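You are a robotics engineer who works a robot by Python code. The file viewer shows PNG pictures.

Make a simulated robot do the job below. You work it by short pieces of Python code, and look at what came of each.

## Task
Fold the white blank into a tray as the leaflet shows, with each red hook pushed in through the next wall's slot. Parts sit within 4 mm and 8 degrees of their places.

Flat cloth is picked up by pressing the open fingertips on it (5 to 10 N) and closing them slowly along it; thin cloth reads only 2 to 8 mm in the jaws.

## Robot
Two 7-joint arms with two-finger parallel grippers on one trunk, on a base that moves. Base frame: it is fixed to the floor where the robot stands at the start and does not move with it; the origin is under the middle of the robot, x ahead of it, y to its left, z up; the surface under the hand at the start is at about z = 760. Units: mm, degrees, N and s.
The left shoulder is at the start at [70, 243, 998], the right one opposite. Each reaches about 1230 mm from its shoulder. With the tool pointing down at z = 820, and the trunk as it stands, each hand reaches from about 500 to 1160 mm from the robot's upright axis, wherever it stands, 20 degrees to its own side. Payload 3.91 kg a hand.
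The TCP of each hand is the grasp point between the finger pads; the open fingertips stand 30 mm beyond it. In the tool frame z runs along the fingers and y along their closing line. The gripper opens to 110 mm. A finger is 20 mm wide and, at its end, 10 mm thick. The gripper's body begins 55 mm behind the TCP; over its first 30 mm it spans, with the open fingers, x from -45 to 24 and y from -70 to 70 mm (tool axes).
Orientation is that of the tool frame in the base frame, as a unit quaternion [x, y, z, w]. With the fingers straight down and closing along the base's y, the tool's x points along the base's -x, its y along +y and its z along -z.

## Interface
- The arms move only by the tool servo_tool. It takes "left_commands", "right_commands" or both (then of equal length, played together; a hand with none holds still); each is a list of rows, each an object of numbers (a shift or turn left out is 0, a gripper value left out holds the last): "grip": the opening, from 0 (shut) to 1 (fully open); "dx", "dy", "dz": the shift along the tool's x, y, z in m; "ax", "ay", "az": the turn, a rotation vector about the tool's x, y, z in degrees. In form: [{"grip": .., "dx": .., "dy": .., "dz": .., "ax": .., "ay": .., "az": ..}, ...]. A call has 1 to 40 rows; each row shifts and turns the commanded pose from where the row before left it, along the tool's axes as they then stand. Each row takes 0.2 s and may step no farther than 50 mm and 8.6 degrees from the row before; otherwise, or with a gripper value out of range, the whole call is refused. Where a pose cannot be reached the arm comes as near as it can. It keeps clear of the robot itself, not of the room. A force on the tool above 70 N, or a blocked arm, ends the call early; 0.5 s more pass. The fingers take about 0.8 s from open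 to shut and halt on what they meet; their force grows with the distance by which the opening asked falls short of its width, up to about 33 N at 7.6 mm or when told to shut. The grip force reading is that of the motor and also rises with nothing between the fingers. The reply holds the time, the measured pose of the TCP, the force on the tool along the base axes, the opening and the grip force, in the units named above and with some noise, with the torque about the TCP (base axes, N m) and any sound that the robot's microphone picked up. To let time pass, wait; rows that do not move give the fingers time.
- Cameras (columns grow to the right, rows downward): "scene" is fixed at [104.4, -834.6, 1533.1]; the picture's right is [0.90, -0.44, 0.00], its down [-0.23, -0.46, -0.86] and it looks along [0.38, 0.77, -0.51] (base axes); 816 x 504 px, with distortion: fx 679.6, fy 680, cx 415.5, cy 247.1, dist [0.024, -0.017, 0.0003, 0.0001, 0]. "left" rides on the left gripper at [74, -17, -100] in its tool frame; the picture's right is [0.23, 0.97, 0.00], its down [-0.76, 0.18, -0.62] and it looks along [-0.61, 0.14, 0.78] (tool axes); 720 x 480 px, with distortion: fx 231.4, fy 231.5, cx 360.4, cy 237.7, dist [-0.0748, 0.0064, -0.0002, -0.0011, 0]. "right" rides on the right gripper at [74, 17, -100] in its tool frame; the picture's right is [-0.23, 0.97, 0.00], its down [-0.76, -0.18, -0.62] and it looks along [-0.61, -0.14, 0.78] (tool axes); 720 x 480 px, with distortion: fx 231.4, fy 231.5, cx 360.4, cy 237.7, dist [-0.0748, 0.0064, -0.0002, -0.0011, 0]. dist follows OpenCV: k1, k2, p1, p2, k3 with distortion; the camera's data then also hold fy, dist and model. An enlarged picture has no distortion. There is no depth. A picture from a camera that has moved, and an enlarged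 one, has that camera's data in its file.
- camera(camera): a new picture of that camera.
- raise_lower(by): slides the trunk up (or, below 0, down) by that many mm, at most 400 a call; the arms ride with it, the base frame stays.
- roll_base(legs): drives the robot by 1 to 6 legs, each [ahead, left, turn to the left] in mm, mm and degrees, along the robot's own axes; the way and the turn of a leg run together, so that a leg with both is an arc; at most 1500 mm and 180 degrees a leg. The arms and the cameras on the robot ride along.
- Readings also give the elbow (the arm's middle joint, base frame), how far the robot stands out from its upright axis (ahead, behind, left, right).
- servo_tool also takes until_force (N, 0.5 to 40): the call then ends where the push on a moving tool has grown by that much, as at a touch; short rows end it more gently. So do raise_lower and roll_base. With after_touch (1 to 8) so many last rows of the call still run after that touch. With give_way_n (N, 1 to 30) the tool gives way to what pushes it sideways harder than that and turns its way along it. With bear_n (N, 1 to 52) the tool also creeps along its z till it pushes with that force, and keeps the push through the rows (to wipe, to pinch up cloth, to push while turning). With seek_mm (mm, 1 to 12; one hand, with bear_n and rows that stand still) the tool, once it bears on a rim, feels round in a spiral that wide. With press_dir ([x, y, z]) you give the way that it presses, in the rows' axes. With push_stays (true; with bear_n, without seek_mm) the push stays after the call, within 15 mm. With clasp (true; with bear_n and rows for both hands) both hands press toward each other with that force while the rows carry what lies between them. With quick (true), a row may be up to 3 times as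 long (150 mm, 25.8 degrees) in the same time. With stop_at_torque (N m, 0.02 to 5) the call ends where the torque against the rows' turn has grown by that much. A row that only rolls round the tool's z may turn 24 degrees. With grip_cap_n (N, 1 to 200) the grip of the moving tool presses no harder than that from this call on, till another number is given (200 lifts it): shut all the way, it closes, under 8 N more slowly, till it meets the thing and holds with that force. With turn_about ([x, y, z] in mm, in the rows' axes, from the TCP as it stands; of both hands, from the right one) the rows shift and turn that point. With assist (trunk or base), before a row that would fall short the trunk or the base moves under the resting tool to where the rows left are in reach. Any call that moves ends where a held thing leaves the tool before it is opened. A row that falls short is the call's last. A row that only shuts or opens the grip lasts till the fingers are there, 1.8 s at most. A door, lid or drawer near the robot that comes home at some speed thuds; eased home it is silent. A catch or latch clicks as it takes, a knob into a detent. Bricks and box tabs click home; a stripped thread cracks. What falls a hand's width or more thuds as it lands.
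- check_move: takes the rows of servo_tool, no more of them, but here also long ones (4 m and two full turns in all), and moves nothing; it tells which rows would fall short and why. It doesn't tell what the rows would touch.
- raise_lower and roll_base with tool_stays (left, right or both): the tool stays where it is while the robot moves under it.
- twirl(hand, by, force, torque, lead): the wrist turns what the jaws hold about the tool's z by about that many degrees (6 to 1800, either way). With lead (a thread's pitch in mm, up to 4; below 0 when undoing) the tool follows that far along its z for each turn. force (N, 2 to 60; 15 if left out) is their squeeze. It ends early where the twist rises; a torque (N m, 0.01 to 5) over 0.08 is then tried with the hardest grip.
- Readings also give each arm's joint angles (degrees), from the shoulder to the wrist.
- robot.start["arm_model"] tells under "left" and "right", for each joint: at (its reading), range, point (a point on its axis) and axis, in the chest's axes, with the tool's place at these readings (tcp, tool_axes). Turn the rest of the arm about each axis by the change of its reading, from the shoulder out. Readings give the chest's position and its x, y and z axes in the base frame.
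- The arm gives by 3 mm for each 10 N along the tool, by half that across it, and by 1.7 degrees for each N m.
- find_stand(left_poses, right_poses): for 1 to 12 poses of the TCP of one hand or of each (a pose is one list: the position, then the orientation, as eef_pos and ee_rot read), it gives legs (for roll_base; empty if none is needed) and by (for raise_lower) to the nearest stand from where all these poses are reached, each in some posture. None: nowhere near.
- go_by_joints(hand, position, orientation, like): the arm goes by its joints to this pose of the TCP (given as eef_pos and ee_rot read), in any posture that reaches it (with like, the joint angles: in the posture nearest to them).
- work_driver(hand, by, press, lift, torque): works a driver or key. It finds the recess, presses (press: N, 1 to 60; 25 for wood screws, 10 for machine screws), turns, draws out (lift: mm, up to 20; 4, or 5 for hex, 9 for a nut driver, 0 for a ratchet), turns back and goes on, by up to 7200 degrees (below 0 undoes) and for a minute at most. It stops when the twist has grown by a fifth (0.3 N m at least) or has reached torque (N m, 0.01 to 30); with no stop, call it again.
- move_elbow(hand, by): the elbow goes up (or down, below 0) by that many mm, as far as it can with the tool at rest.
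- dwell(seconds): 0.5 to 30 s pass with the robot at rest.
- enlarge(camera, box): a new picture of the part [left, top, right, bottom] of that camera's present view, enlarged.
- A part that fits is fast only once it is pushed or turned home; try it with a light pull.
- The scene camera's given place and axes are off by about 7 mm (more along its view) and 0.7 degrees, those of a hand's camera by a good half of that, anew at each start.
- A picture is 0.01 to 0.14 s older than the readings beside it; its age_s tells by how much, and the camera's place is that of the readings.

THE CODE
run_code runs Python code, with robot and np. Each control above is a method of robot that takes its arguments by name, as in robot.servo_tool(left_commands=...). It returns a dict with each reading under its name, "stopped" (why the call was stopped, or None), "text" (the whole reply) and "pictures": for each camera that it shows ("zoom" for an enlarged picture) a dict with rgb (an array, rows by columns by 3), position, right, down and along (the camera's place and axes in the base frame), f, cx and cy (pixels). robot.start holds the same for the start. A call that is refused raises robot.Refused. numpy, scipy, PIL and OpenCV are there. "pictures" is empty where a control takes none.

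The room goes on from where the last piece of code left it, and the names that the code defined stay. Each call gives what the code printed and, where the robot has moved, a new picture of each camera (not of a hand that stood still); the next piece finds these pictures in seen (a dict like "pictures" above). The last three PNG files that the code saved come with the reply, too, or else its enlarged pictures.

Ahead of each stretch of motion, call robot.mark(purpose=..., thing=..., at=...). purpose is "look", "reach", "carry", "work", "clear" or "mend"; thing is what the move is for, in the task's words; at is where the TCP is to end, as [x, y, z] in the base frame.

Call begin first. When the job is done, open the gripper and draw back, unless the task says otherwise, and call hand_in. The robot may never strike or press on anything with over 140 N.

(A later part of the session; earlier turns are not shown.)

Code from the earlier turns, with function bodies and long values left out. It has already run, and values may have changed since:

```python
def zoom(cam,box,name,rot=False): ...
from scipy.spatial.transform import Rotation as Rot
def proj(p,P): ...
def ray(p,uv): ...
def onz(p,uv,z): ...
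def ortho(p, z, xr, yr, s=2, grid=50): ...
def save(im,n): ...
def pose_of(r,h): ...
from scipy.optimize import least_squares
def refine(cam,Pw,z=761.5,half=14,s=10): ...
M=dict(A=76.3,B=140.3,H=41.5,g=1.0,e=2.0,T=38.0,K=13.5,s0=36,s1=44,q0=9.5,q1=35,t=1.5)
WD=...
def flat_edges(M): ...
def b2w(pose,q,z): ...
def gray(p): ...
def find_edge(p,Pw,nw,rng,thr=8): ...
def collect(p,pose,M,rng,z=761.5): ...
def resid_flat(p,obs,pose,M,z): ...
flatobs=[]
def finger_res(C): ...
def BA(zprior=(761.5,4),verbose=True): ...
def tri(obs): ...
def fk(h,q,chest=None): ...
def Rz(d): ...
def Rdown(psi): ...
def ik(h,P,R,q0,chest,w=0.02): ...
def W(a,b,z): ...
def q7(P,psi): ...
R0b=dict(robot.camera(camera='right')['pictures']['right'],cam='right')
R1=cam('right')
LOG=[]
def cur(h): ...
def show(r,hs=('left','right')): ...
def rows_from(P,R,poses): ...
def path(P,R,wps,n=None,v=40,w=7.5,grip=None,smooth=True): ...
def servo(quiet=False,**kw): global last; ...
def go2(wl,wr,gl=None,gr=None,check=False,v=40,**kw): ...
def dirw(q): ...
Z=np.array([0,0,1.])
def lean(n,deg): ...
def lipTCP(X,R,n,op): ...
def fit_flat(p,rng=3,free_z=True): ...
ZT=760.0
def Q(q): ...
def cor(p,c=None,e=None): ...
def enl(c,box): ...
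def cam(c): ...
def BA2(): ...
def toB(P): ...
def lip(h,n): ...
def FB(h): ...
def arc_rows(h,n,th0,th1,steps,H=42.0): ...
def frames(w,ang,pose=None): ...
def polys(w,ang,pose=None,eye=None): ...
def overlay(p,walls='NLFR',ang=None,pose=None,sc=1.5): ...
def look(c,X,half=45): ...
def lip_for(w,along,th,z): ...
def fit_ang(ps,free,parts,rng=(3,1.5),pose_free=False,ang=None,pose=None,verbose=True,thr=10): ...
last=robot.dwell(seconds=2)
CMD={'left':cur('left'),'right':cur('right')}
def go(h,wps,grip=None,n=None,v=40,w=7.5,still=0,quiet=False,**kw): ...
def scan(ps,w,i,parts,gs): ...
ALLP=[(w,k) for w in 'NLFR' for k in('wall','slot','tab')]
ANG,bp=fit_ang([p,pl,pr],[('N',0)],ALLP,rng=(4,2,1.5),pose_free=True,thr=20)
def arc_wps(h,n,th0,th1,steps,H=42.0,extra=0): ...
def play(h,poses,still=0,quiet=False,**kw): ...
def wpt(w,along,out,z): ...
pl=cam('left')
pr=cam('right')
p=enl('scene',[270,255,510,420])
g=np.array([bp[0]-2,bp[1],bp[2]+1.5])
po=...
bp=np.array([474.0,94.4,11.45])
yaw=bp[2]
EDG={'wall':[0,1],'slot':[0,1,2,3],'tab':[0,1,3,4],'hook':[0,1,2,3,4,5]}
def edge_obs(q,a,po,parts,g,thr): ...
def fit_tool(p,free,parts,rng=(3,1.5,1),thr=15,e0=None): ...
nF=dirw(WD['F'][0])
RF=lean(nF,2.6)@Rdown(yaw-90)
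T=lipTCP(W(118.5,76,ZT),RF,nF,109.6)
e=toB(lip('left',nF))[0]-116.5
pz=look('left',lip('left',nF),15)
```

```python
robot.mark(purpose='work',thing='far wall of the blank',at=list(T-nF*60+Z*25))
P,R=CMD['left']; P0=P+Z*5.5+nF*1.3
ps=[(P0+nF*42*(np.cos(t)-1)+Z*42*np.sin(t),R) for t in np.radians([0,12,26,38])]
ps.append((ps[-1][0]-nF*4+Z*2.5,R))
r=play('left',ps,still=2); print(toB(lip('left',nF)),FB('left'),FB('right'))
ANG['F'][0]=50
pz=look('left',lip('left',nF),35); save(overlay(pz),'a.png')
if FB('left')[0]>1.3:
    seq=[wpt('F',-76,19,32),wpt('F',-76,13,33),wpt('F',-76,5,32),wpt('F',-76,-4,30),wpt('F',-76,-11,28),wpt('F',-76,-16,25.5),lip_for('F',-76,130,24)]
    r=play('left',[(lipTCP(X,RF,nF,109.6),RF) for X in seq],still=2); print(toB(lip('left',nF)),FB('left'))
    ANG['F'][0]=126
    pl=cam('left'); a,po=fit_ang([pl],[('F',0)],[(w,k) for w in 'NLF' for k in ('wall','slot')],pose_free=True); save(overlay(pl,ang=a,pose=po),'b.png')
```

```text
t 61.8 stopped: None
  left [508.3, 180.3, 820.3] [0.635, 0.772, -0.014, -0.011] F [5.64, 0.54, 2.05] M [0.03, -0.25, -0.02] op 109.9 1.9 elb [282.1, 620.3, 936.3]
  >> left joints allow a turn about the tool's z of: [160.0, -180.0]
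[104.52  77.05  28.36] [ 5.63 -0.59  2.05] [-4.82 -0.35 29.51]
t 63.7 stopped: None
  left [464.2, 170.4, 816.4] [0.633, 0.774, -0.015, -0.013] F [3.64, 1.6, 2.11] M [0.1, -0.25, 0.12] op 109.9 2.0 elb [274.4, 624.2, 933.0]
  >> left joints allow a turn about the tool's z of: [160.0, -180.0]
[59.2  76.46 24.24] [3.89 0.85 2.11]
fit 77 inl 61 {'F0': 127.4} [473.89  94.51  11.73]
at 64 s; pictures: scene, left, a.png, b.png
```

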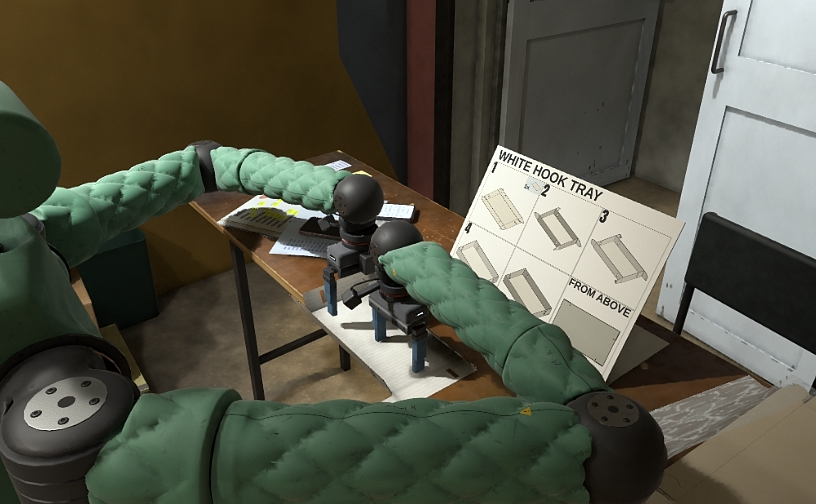

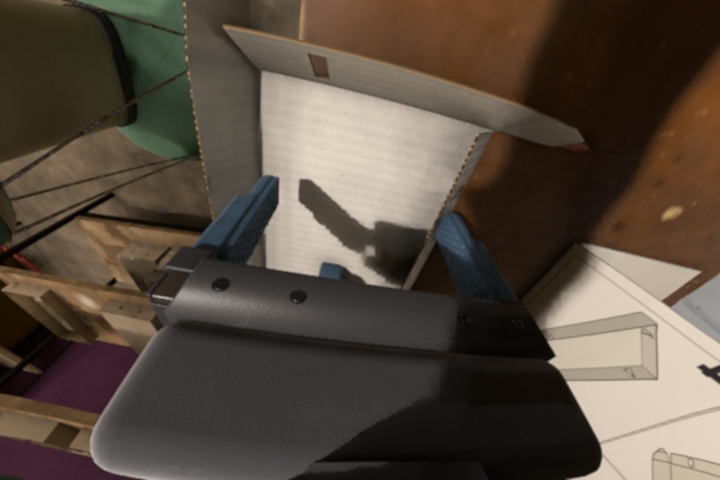

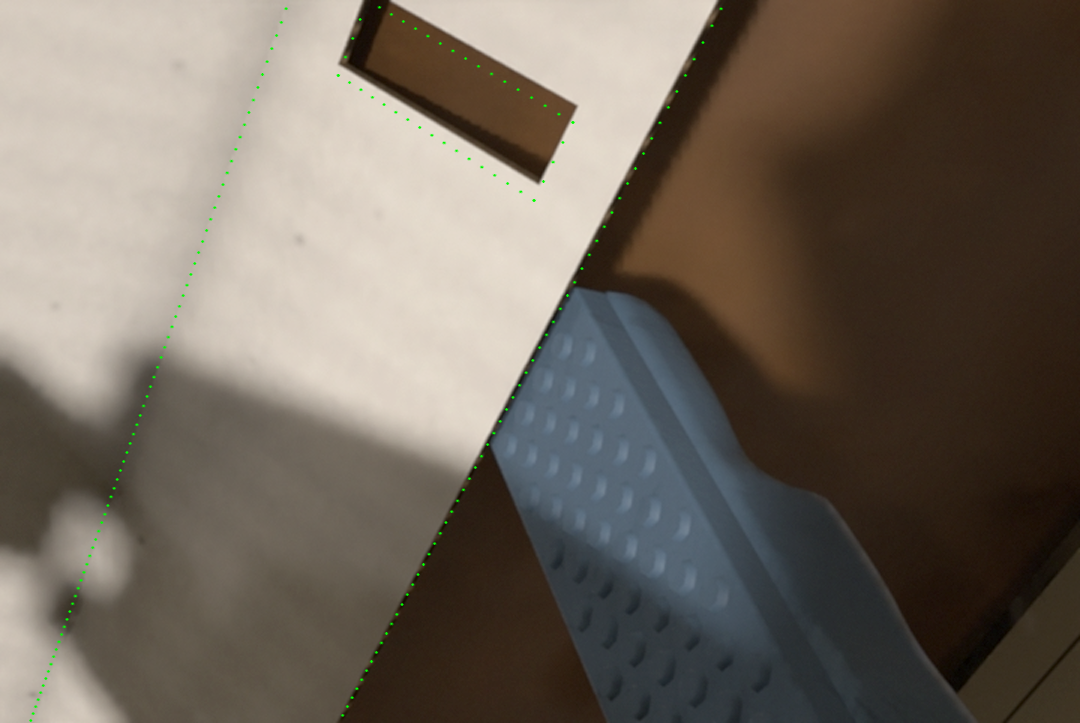

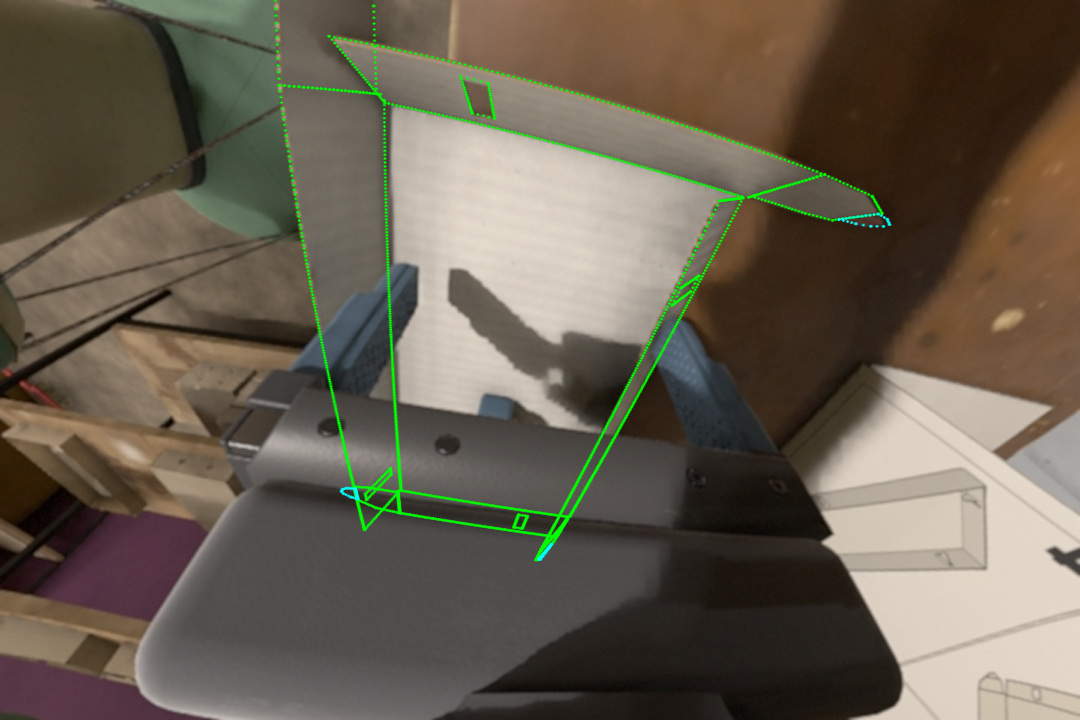

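```python
bp=np.array([474.0,94.4,11.6]); yaw=bp[2]
nN=dirw(WD['N'][0]); nF=-nN; RH=lean(nF,5.5)@Rdown(yaw-90)
def nearpt(th): return lipTCP(wpt('N',76,36*np.cos(np.radians(th)),1.6+36*np.sin(np.radians(th))),RH,nN,90)
robot.mark(purpose='reach',thing='white blank',at=list(nearpt(12)))
ps=[(lipTCP(wpt('F',-76,-9,32),RF,nF,109.6),RF),(lipTCP(wpt('F',-76,-2,41),RF,nF,109.6),RF),(lipTCP(wpt('F',-76,-2,49),RF,nF,109.6),RF)]
ps+=path(*ps[-1],[(nearpt(80)+Z*6,RH)],n=4,grip=70,smooth=False)
ps+=[(nearpt(t),RH,70) for t in (65,50,36,26,20)]
r=play('left',ps); print(toB(lip('left',nF)),FB('left'))
r=servo(left_commands=[{'dx':0.0}]*4,bear_n=22,push_stays=True,press_dir=[float(v) for v in RH.T@(-Z)]); CMD['left']=(cur('left')[0],RH)
print(toB(lip('left',nF)),toB(lip('left',nN)),FB('left'))
ANG['F'][0]=67; ANG['N'][0]=10
p=enl('scene',[270,255,510,420]); pl=cam('left')
save(overlay(p),'b.png'); save(overlay(pl),'c.png')
```

```text
t 66.5 stopped: None
  left [397.1, 157.9, 800.6] [0.631, 0.775, -0.034, -0.029] F [0.5, 0.2, 1.2] M [0.03, -0.01, -0.01] op 69.8 0.0 elb [263.4, 633.7, 915.9]
  >> left joints allow a turn about the tool's z of: [170.0, -170.0]
[-30.48  77.78   7.61] [0.53 0.1  1.2 ]
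t 67.5 stopped: None
  left [397.7, 157.2, 792.8] [0.631, 0.775, -0.032, -0.024] F [-0.23, 0.61, 10.0] M [0.23, -0.63, 0.04] op 69.7 0.1 elb [262.9, 635.3, 912.4]
  >> left joints allow a turn about the tool's z of: [170.0, -170.0]
[-29.77  76.81   0.11] [-99.25  76.71   5.68] [-0.1   0.64 10.  ]
at 68 s; pictures: scene, left, b.png, c.png
```

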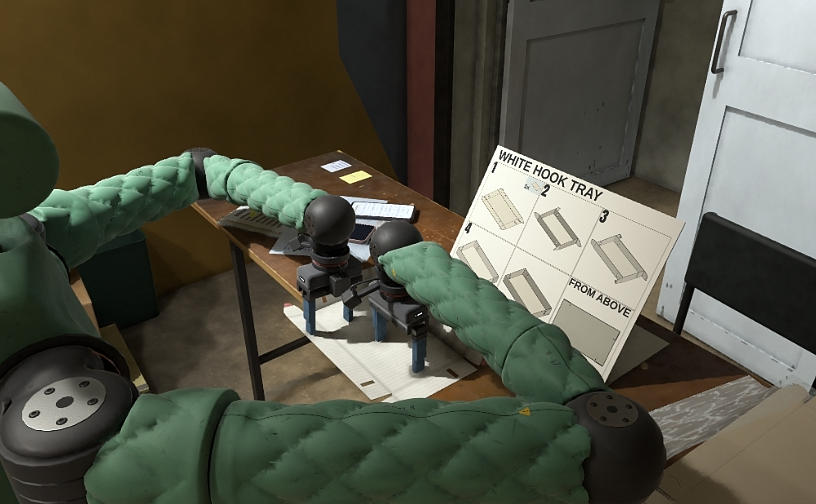

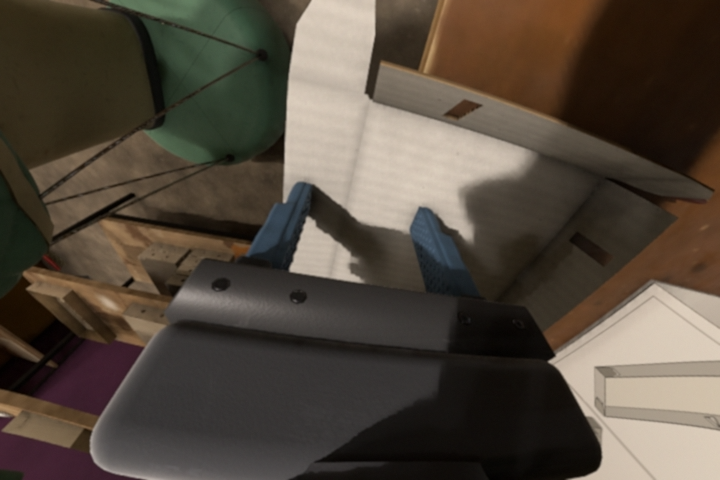

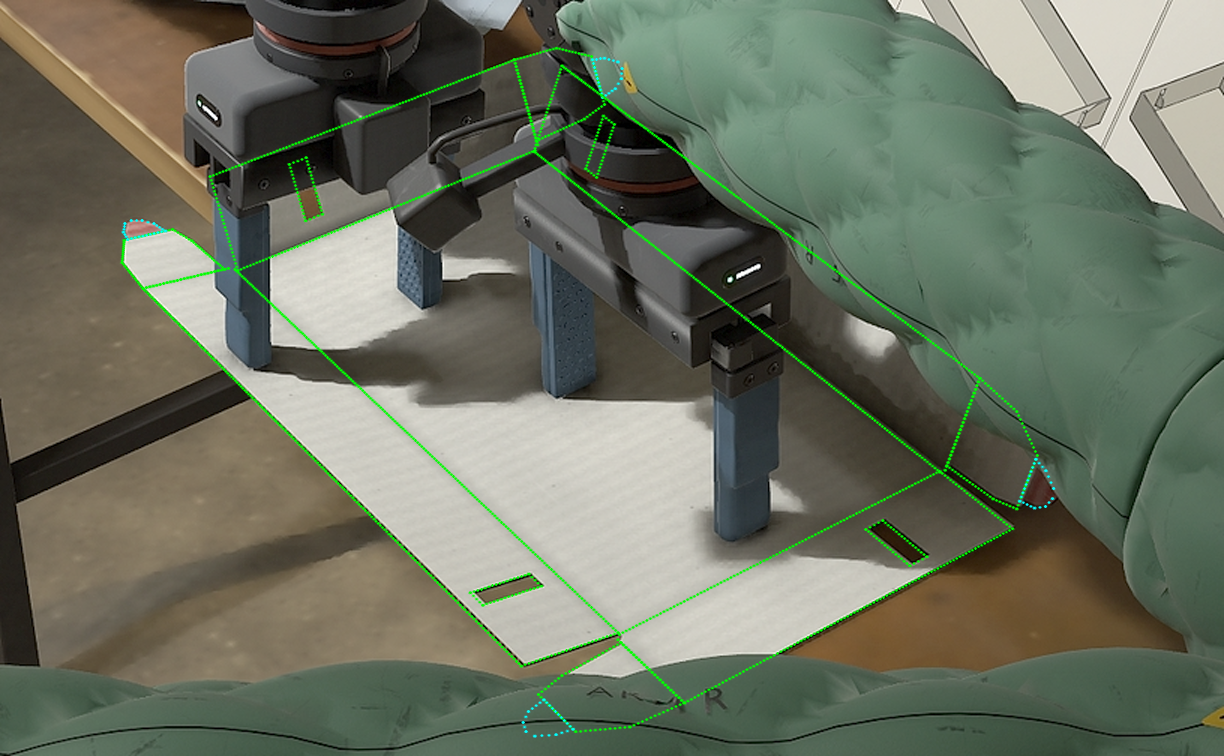

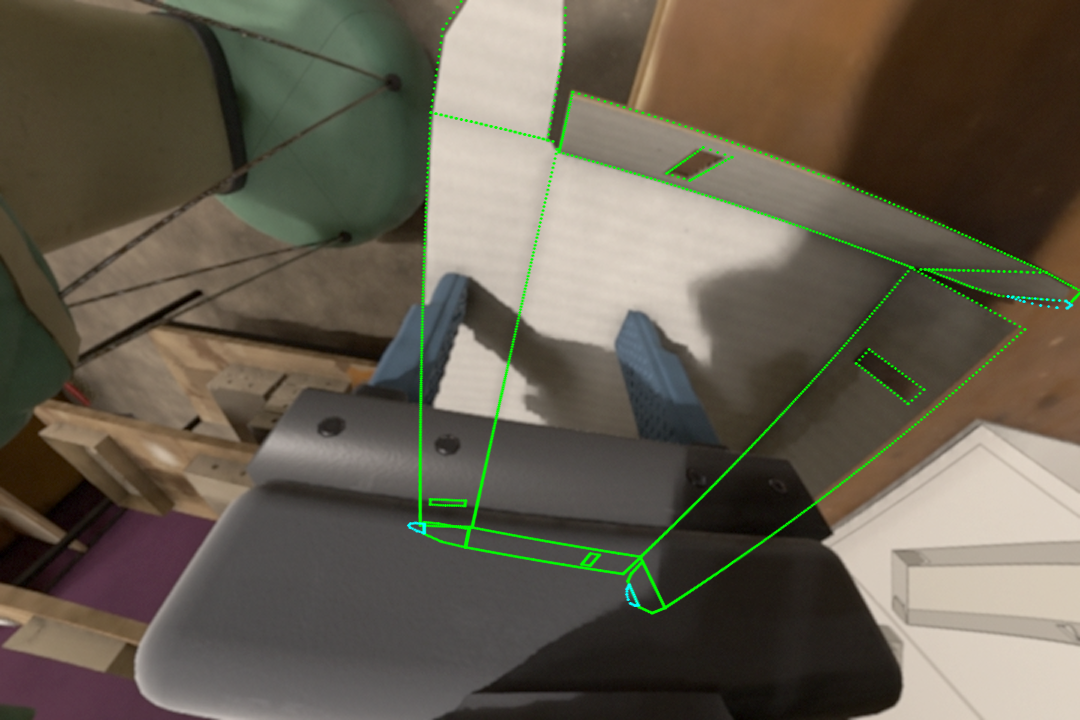

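```python
print('table edge',toB([474.5,-124.7,760]),toB([327.7,496,760]))
nR=dirw(WD['R'][0]); RR=lean(nR,9)@Rdown(yaw)
CMD['right']=cur('right')
T=lipTCP(W(-64,-186,ZT-7),RR,nR,99.8)
robot.mark(purpose='reach',thing='right wall of the blank',at=list(T))
P,R=CMD['right']
r=go('right',[(P+Z*25,R),(T+Z*26,RR)],v=22); print(toB(lip('right',nR)),FB('left'),np.degrees(Rot.from_matrix(cur('right')[1]@RR.T).as_rotvec()))
CMD['right']=cur('right')
pr=cam('right'); e,a=fit_tool(pr,[('N',0)],[(w,k) for w in 'NR' for k in('wall','slot','tab')]); save(overlay(pr),'a.png')
```

```text
table edge [ -43.57 -214.73    0.  ] [-62.56 422.82   0.  ]
t 70.0 stopped: None
  right [439.6, -56.3, 807.7] [-0.092, 0.993, 0.077, -0.006] F [0.3, -0.7, -0.3] M [0.04, 0.03, -0.02] op 99.8 0.0 elb [411.5, -586.4, 995.0]
  >> right joints allow a turn about the tool's z of: [270.0, -70.0]
[ -64.71 -185.39   10.38] [-3.56  2.57 21.2 ] [-0.12 -0.15 -1.02]
tool fit 86 inl 85 [ 0.26 -0.18  0.   -0.04  0.9  -0.92  8.83]
at 70 s; pictures: scene, right, a.png
```

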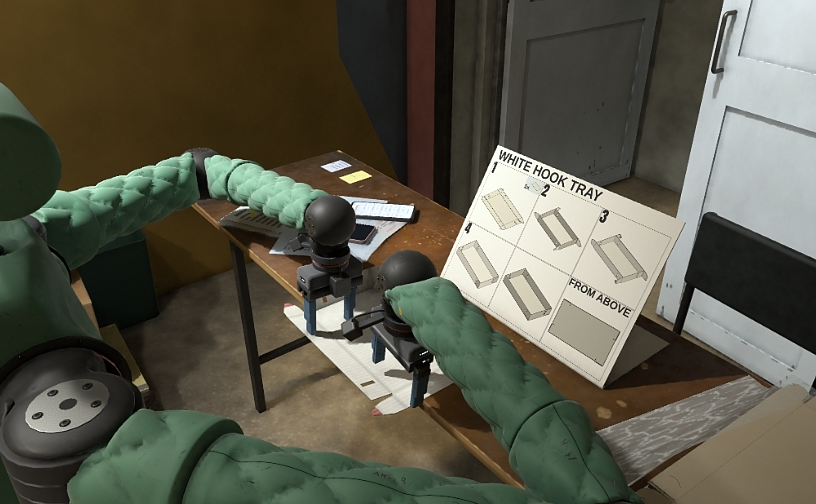

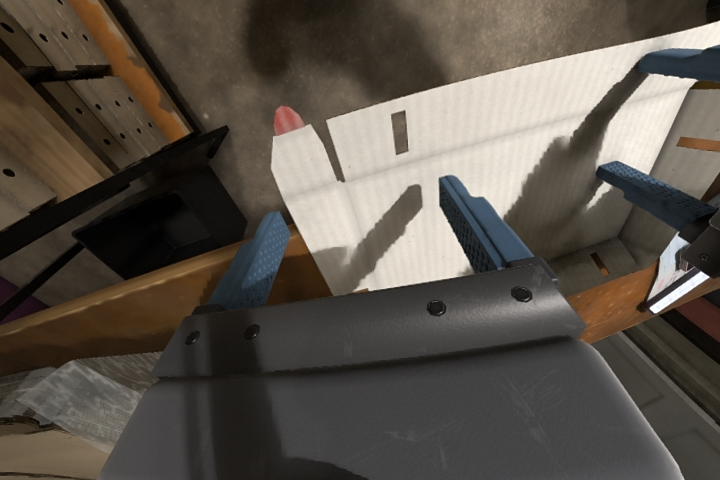

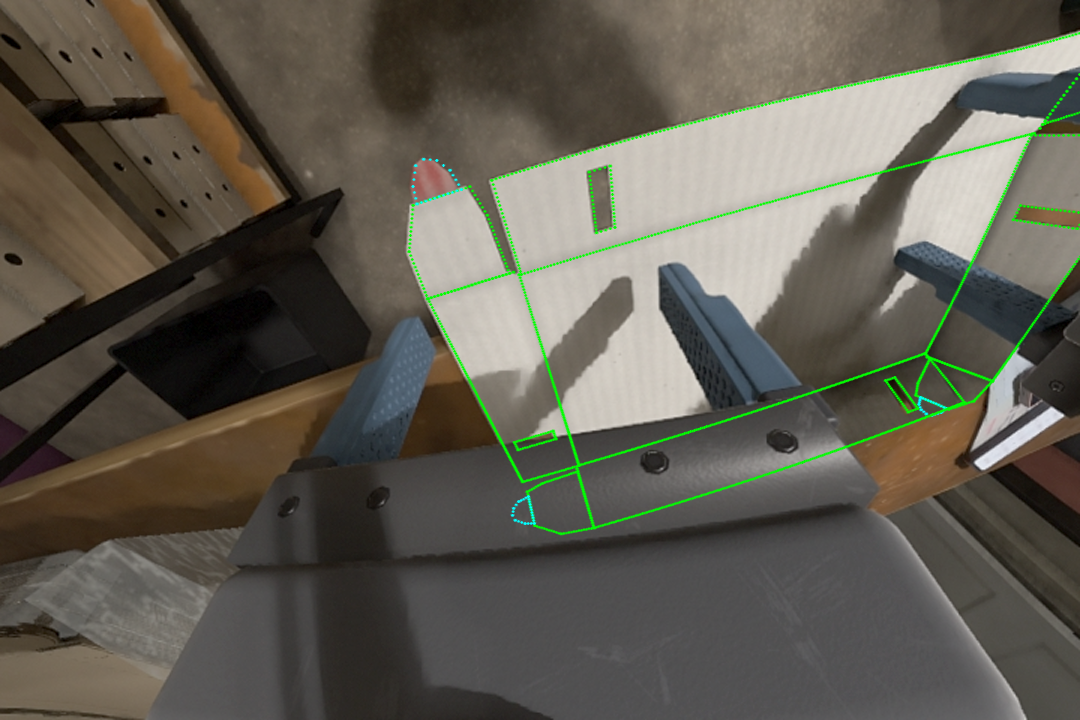

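```python
R0b['tool']=(np.array([613.2,-187.6,1097.4]),Q([0,1,-0.001,0])); R1['tool']=flatobs[3][0]['tool']
save(np.hstack([ortho(cor(R0b),850,[250,650],[-800,-400],s=1.5,grid=50),ortho(cor(R1),850,[250,650],[-800,-400],s=1.5,grid=50)]),'a.png')
```

```text
at 70 s; pictures: a.png
```

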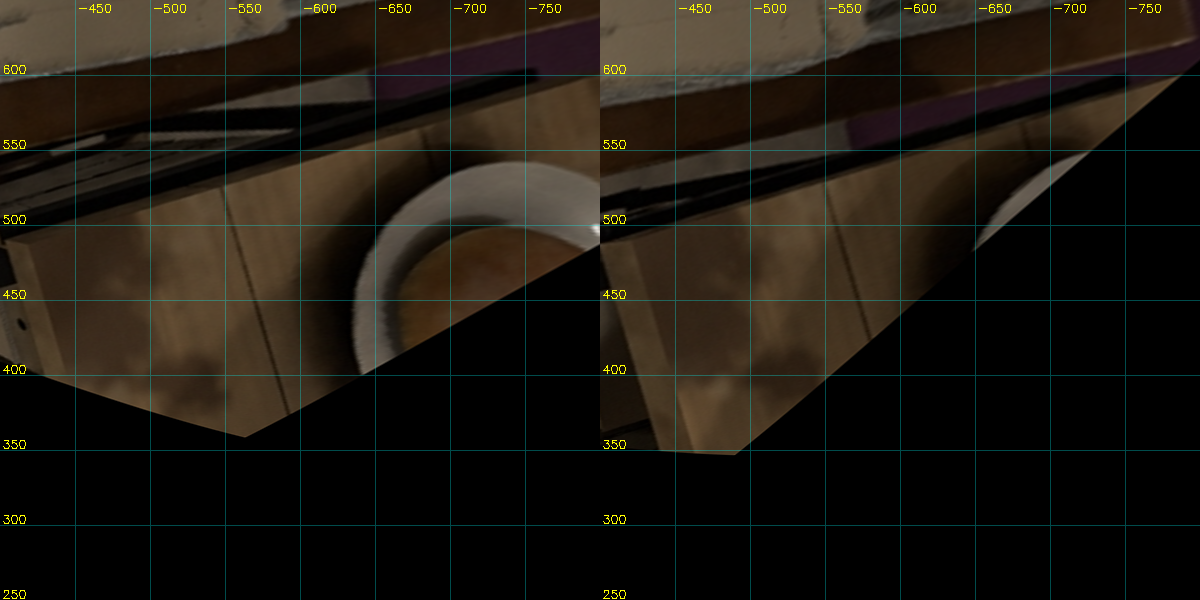

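```python
def rl(out,z): return (lipTCP(wpt('R',64,out,z),RR,nR,99.8),RR)
robot.mark(purpose='work',thing='right wall of the blank',at=list(rl(-18,24)[0]))
r=play('right',[rl(46,3),rl(45,-5),rl(42,-7),rl(39,-7)],still=1); print(toB(lip('right',nR)),FB('right'))
if FB('right')[1]<-2:
    ps=[rl(42*np.cos(t)-3,42*np.sin(t)-7) for t in np.radians([10,22,35,48,60])]
    r=play('right',ps); print(toB(lip('right',nR)),FB('right'))
    ANG['R'][0]=62
    pr=cam('right'); e,a=fit_tool(pr,[('N',0),('R',0)],[(w,k) for w in 'NR' for k in('wall','slot','tab')]); save(overlay(pr,ang=a),'a.png')
```

```text
t 71.3 stopped: None
  right [438.7, -51.1, 788.0] [-0.102, 0.992, 0.077, -0.009] F [2.3, -5.3, -0.2] M [-0.17, -0.04, 0.04] op 100.9 2.9 elb [420.7, -580.3, 984.2]
  >> right joints allow a turn about the tool's z of: [270.0, -70.0]
[ -63.8  -180.64   -9.44] [ 1.19 -5.65 -0.2 ]
t 72.7 stopped: None
  right [434.1, -29.5, 825.2] [-0.101, 0.992, 0.079, -0.01] F [-1.0, -0.6, -0.2] M [-0.04, 0.03, -0.05] op 100.1 0.4 elb [432.3, -557.1, 998.5]
  >> right joints allow a turn about the tool's z of: [270.0, -70.0]
[ -64.11 -158.     27.64] [-1.1  -0.39 -0.2 ]
tool fit 88 inl 88 [-0.2   0.07 -0.02 -0.37  0.35 -0.41 10.14 62.96]
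at 73 s; pictures: scene, right, a.png
```

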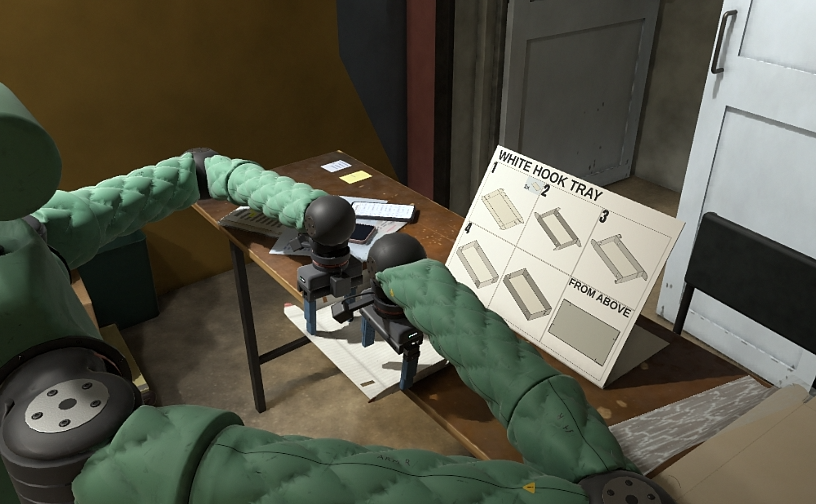

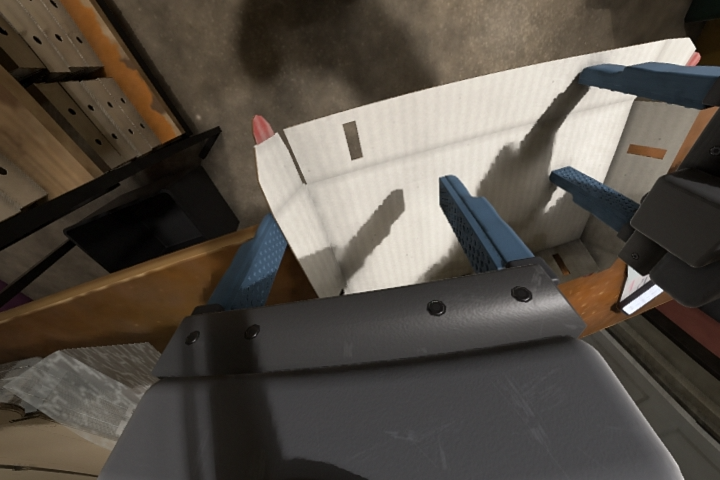

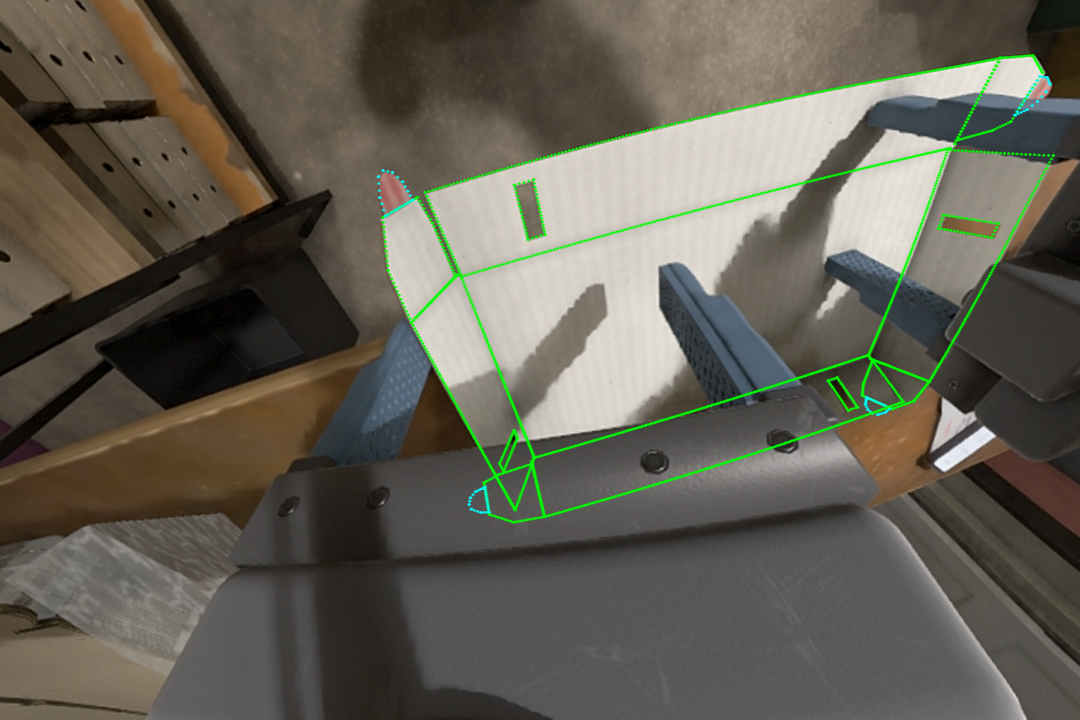

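```python
r=play('right',[rl(11,31),rl(3,31),rl(-5,30),rl(-11,28),rl(-16,25.5),rl(-18.5,24)],still=1); print(toB(lip('right',nR)),FB('right'))
ANG['R'][0]=126
pr=cam('right'); e,a=fit_tool(pr,[('N',0),('R',0)],[(w,k) for w in 'NR' for k in('wall','slot','tab')]); save(overlay(pr,ang=a),'a.png')
r=play('right',[rl(-10,30),rl(2,34),rl(14,36),rl(22,37)]); 
ANG['R'][0]=66
pr=cam('right'); e,a=fit_tool(pr,[('N',0),('R',0),('R',1)],[(w,k) for w in 'NR' for k in('wall','slot','tab')]); save(overlay(pr,ang=a),'b.png')
```

```text
t 74.3 stopped: None
  right [427.5, 4.9, 821.1] [-0.101, 0.992, 0.075, -0.008] F [2.2, -5.5, 3.0] M [-0.39, -0.06, 0.01] op 101.0 3.4 elb [457.5, -523.6, 1001.3]
  >> right joints allow a turn about the tool's z of: [260.0, -70.0]
[ -63.55 -123.73   23.84] [ 1.05 -5.83  3.  ]
tool fit 57 inl 56 [  0.96  -4.58  -0.04  -5.69  -1.32   0.45   0.97 124.16]
t 76.1 stopped: None
  right [434.6, -33.4, 831.9] [-0.102, 0.991, 0.081, -0.009] F [-0.7, -0.1, 0.1] M [-0.03, 0.02, 0.02] op 99.7 0.0 elb [429.9, -565.2, 1003.7]
  >> right joints allow a turn about the tool's z of: [270.0, -70.0]
tool fit 95 inl 93 [ 0.08 -0.29 -0.11 -0.67  0.69  0.77  9.03 64.46  0.98]
at 76 s; pictures: scene, right, a.png, b.png
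```

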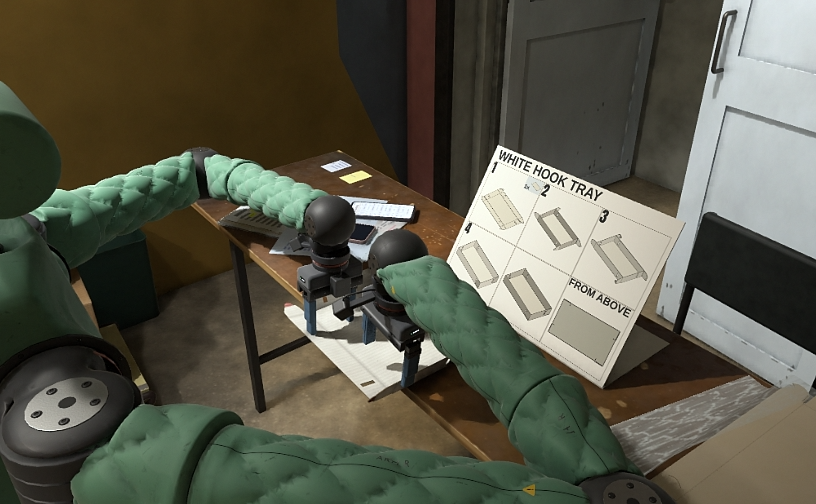

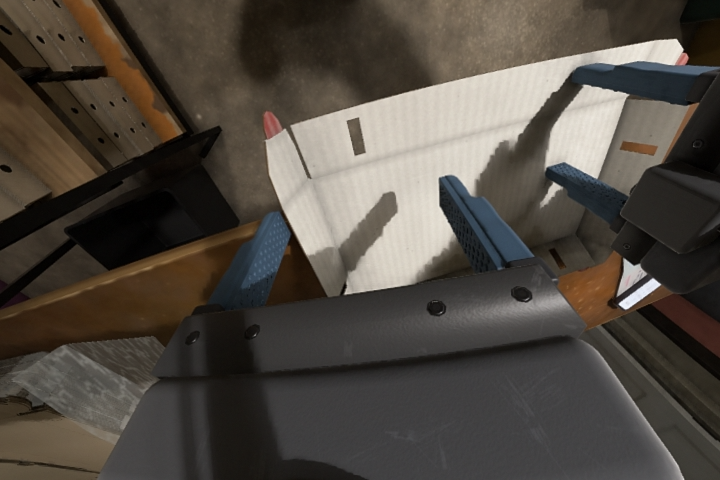

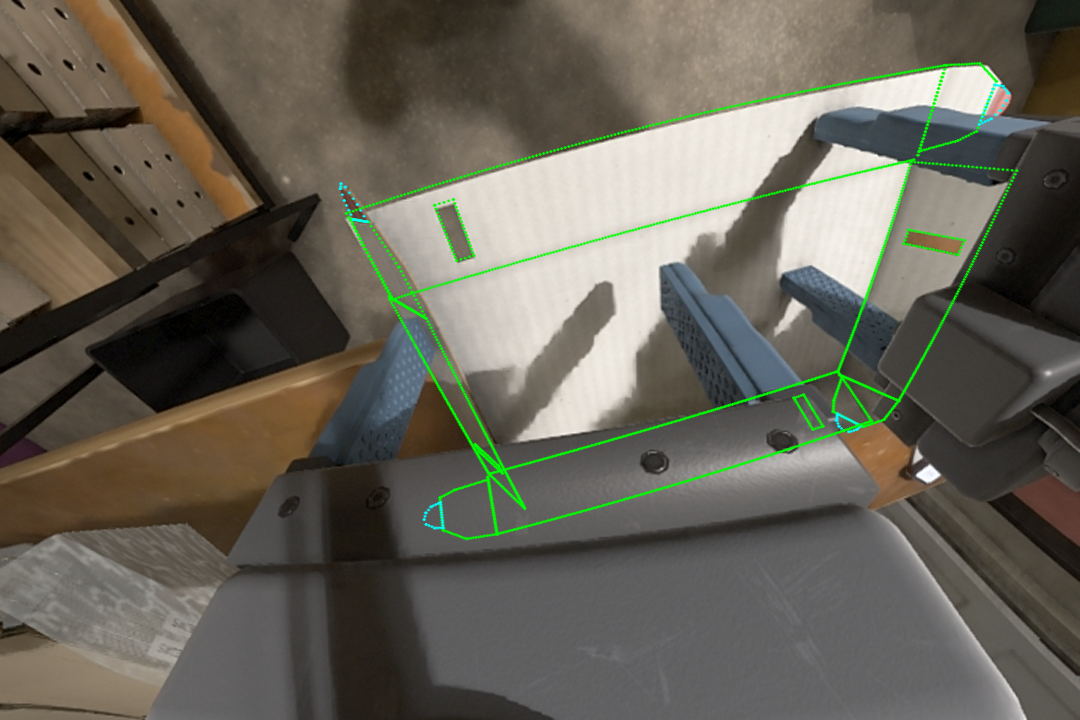

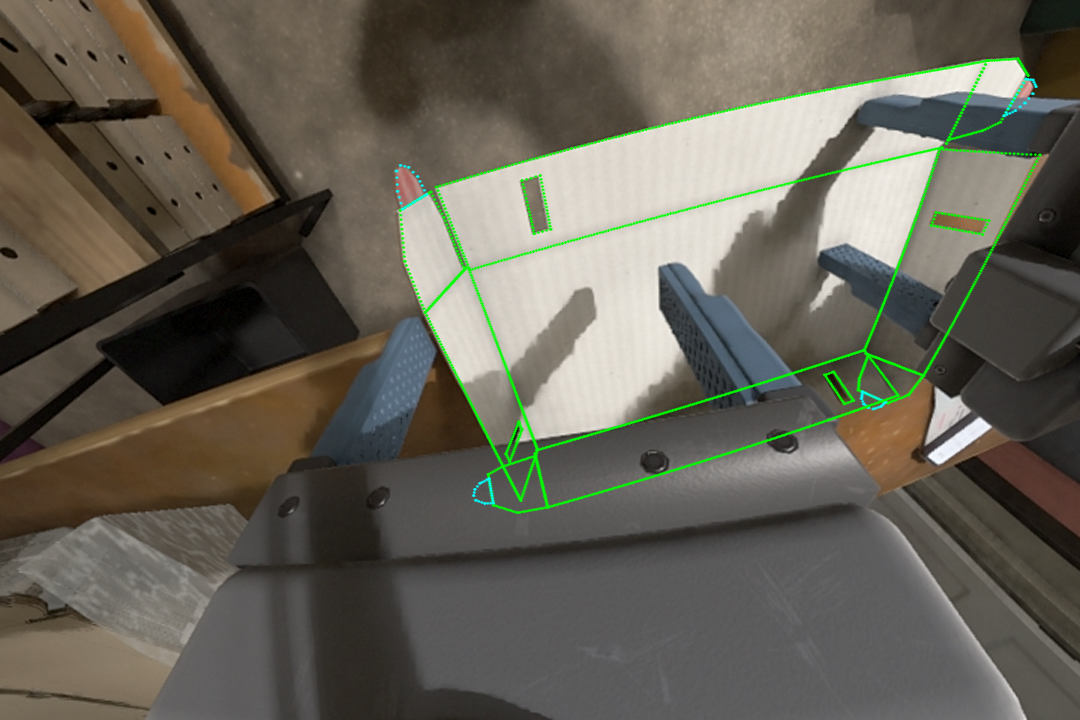

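```python
ANG['R']=[64.5,0,0]
def sm(w):
    return dirw(WD[w][1]),-dirw(WD[w][0])
def dsm(w,al):
    s,m=sm(w); return s*np.cos(np.radians(al))+m*np.sin(np.radians(al))
HOP=36
def hook_corner(w,ka,c=4.2,th=None,ph=None):
    if ph is None: ph=np.interp(ka,[0,30,60,100,127,150],[0,5,6,0,-8,-15])
    Lh,u,fw,ft,(O3,d3,m3)=frames(w,[ANG[w][0] if th is None else th,ph,ka])
    tip=O3+u*20.3+d3*M['K']-0.8*m3
    s,m=sm(w); beta=np.degrees(np.arctan2(d3@m,d3@s))
    return tip-c*(dsm(w,65) if beta<65 else d3*[1,1,0])
def hook_TCP(w,X,op=HOP):
    return X+dsm(w,-25)*10+dsm(w,245)*op/2+Z*(30-13)
PSI_H={'R':25,'L':25,'F':-65,'N':-65}
def hook_start(w): return hook_TCP(w,hook_corner(w,0)-dsm(w,150)*6),Rdown(yaw+PSI_H[w])
T,RHk=hook_start('R')
robot.mark(purpose='reach',thing='red hook of the right wall',at=list(T))
P,R=CMD['right']
ps=path(P,R,[(P+Z*15,R)],n=1)+path(P+Z*15,R,[(T+Z*45,RHk),(T+Z*28,RHk)],v=20,grip=HOP)
r=play('right',ps)
pr=cam('right'); e,a=fit_tool(pr,[('N',0),('R',0),('R',1)],[(w,k) for w in 'NR' for k in('wall','slot','tab')]); save(overlay(pr,ang=a),'b.png')
print(cur('right')[0]-CMD['right'][0])
```

```text
t 78.1 stopped: None
  right [377.0, -107.2, 821.1] [-0.315, 0.949, 0.001, 0.0] F [1.2, -0.1, -0.2] M [-0.01, 0.0, -0.02] op 36.0 0.1 elb [393.7, -610.7, 1006.6]
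  >> right joints allow a turn about the tool's z of: [290.0, -50.0]
tool fit 70 inl 66 [ 0.14 -0.11 -0.09 -0.35  1.28  1.53 11.15 63.62  1.35]
[-0.84 -1.7  -2.68]
at 78 s; pictures: scene, right, b.png
```

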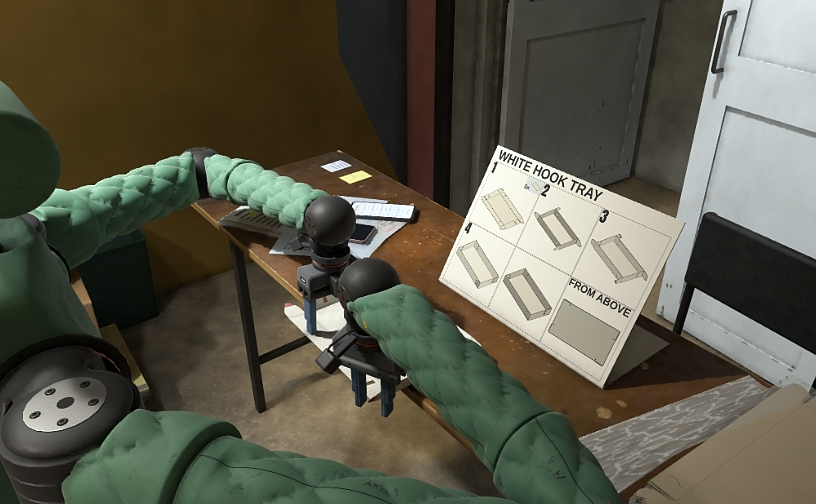

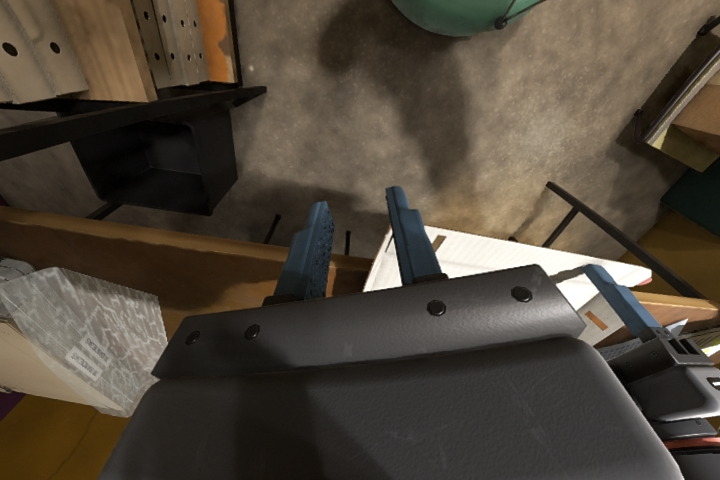

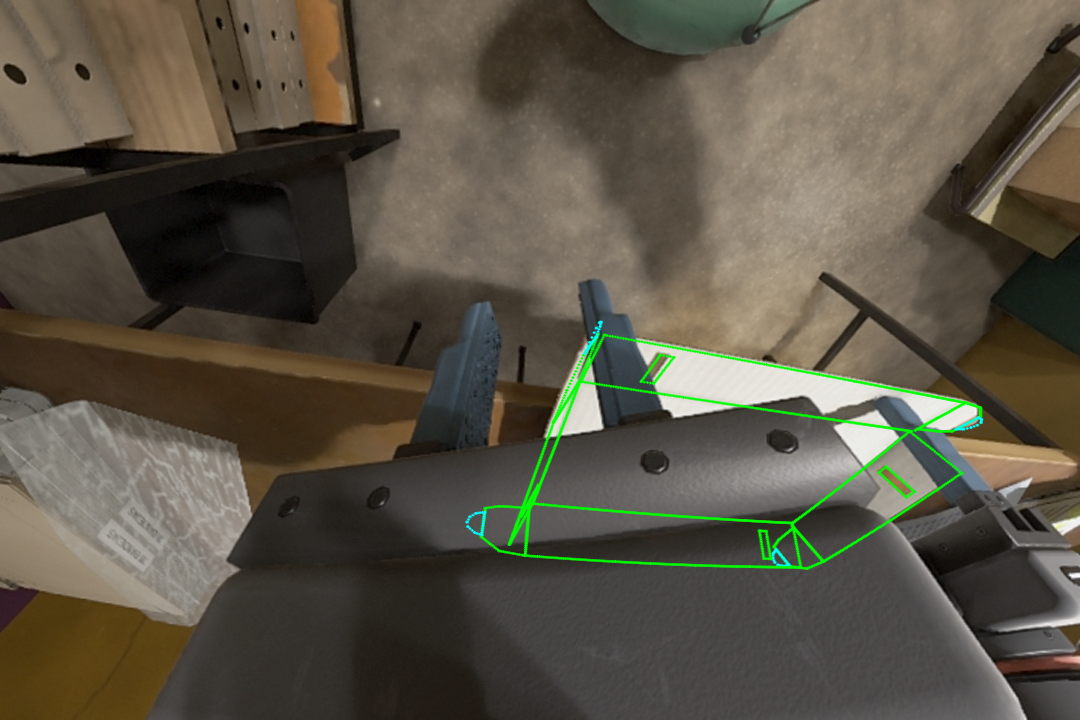

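```python
def hook_TCP(w,X,op=HOP):
    return X+dsm(w,-25)*10+dsm(w,245)*op/2+Z*(30-10)
def sync(h,e,k=1.0):
    P,R=cur(h); Pt=P+e[3:]; CMD[h]=(CMD[h][0]+k*(Pt-CMD[h][0]),CMD[h][1])
sync('right',e); ANG['R']=[64,1,0]
def hook_sweep(w,kas): return [(hook_TCP(w,hook_corner(w,k)),Rdown(yaw+PSI_H[w])) for k in kas]
T,RHk=hook_start('R')
robot.mark(purpose='work',thing='red hook of the right wall',at=list(hook_sweep('R',[125])[0][0]))
r=play('right',path(*CMD['right'],[(T,RHk)],n=3)+hook_sweep('R',[0,20,40,60]))
def hook_view(h,w,ka,name):
    Lh,u,fw,ft,fh=frames(w,[ANG[w][0],0,0]); X=ft[0]+ft[1]*28+u*22
    a={k:list(v) for k,v in ANG.items()}; a[w][1]=np.interp(ka,[0,30,60,100,127,150],[0,5,6,0,-8,-15]); a[w][2]=ka
    pz=look(h,X,26); save(overlay(pz,walls=w,ang=a),name); return pz
pz=hook_view('right','R',60,'a.png')
r=play('right',hook_sweep('R',[80,100,115,127]))
pz=hook_view('right','R',127,'b.png'); ps_=hook_view('scene','R',127,'c.png')
```

```text
t 79.9 stopped: None
  right [388.2, -84.4, 802.7] [-0.315, 0.949, 0.002, -0.001] F [-0.6, -0.3, -0.6] M [-0.03, 0.01, 0.03] op 36.0 0.7 elb [411.4, -586.4, 997.0]
  >> right joints allow a turn about the tool's z of: [290.0, -50.0]
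t 81.1 stopped: None
  right [397.7, -91.4, 799.8] [-0.316, 0.949, 0.002, -0.001] F [-1.9, 0.5, 0.2] M [-0.03, 0.03, 0.01] op 35.7 0.0 elb [406.9, -592.6, 998.9]
  >> right joints allow a turn about the tool's z of: [290.0, -50.0]
at 81 s; pictures: scene, right, a.png, b.png, c.png
```

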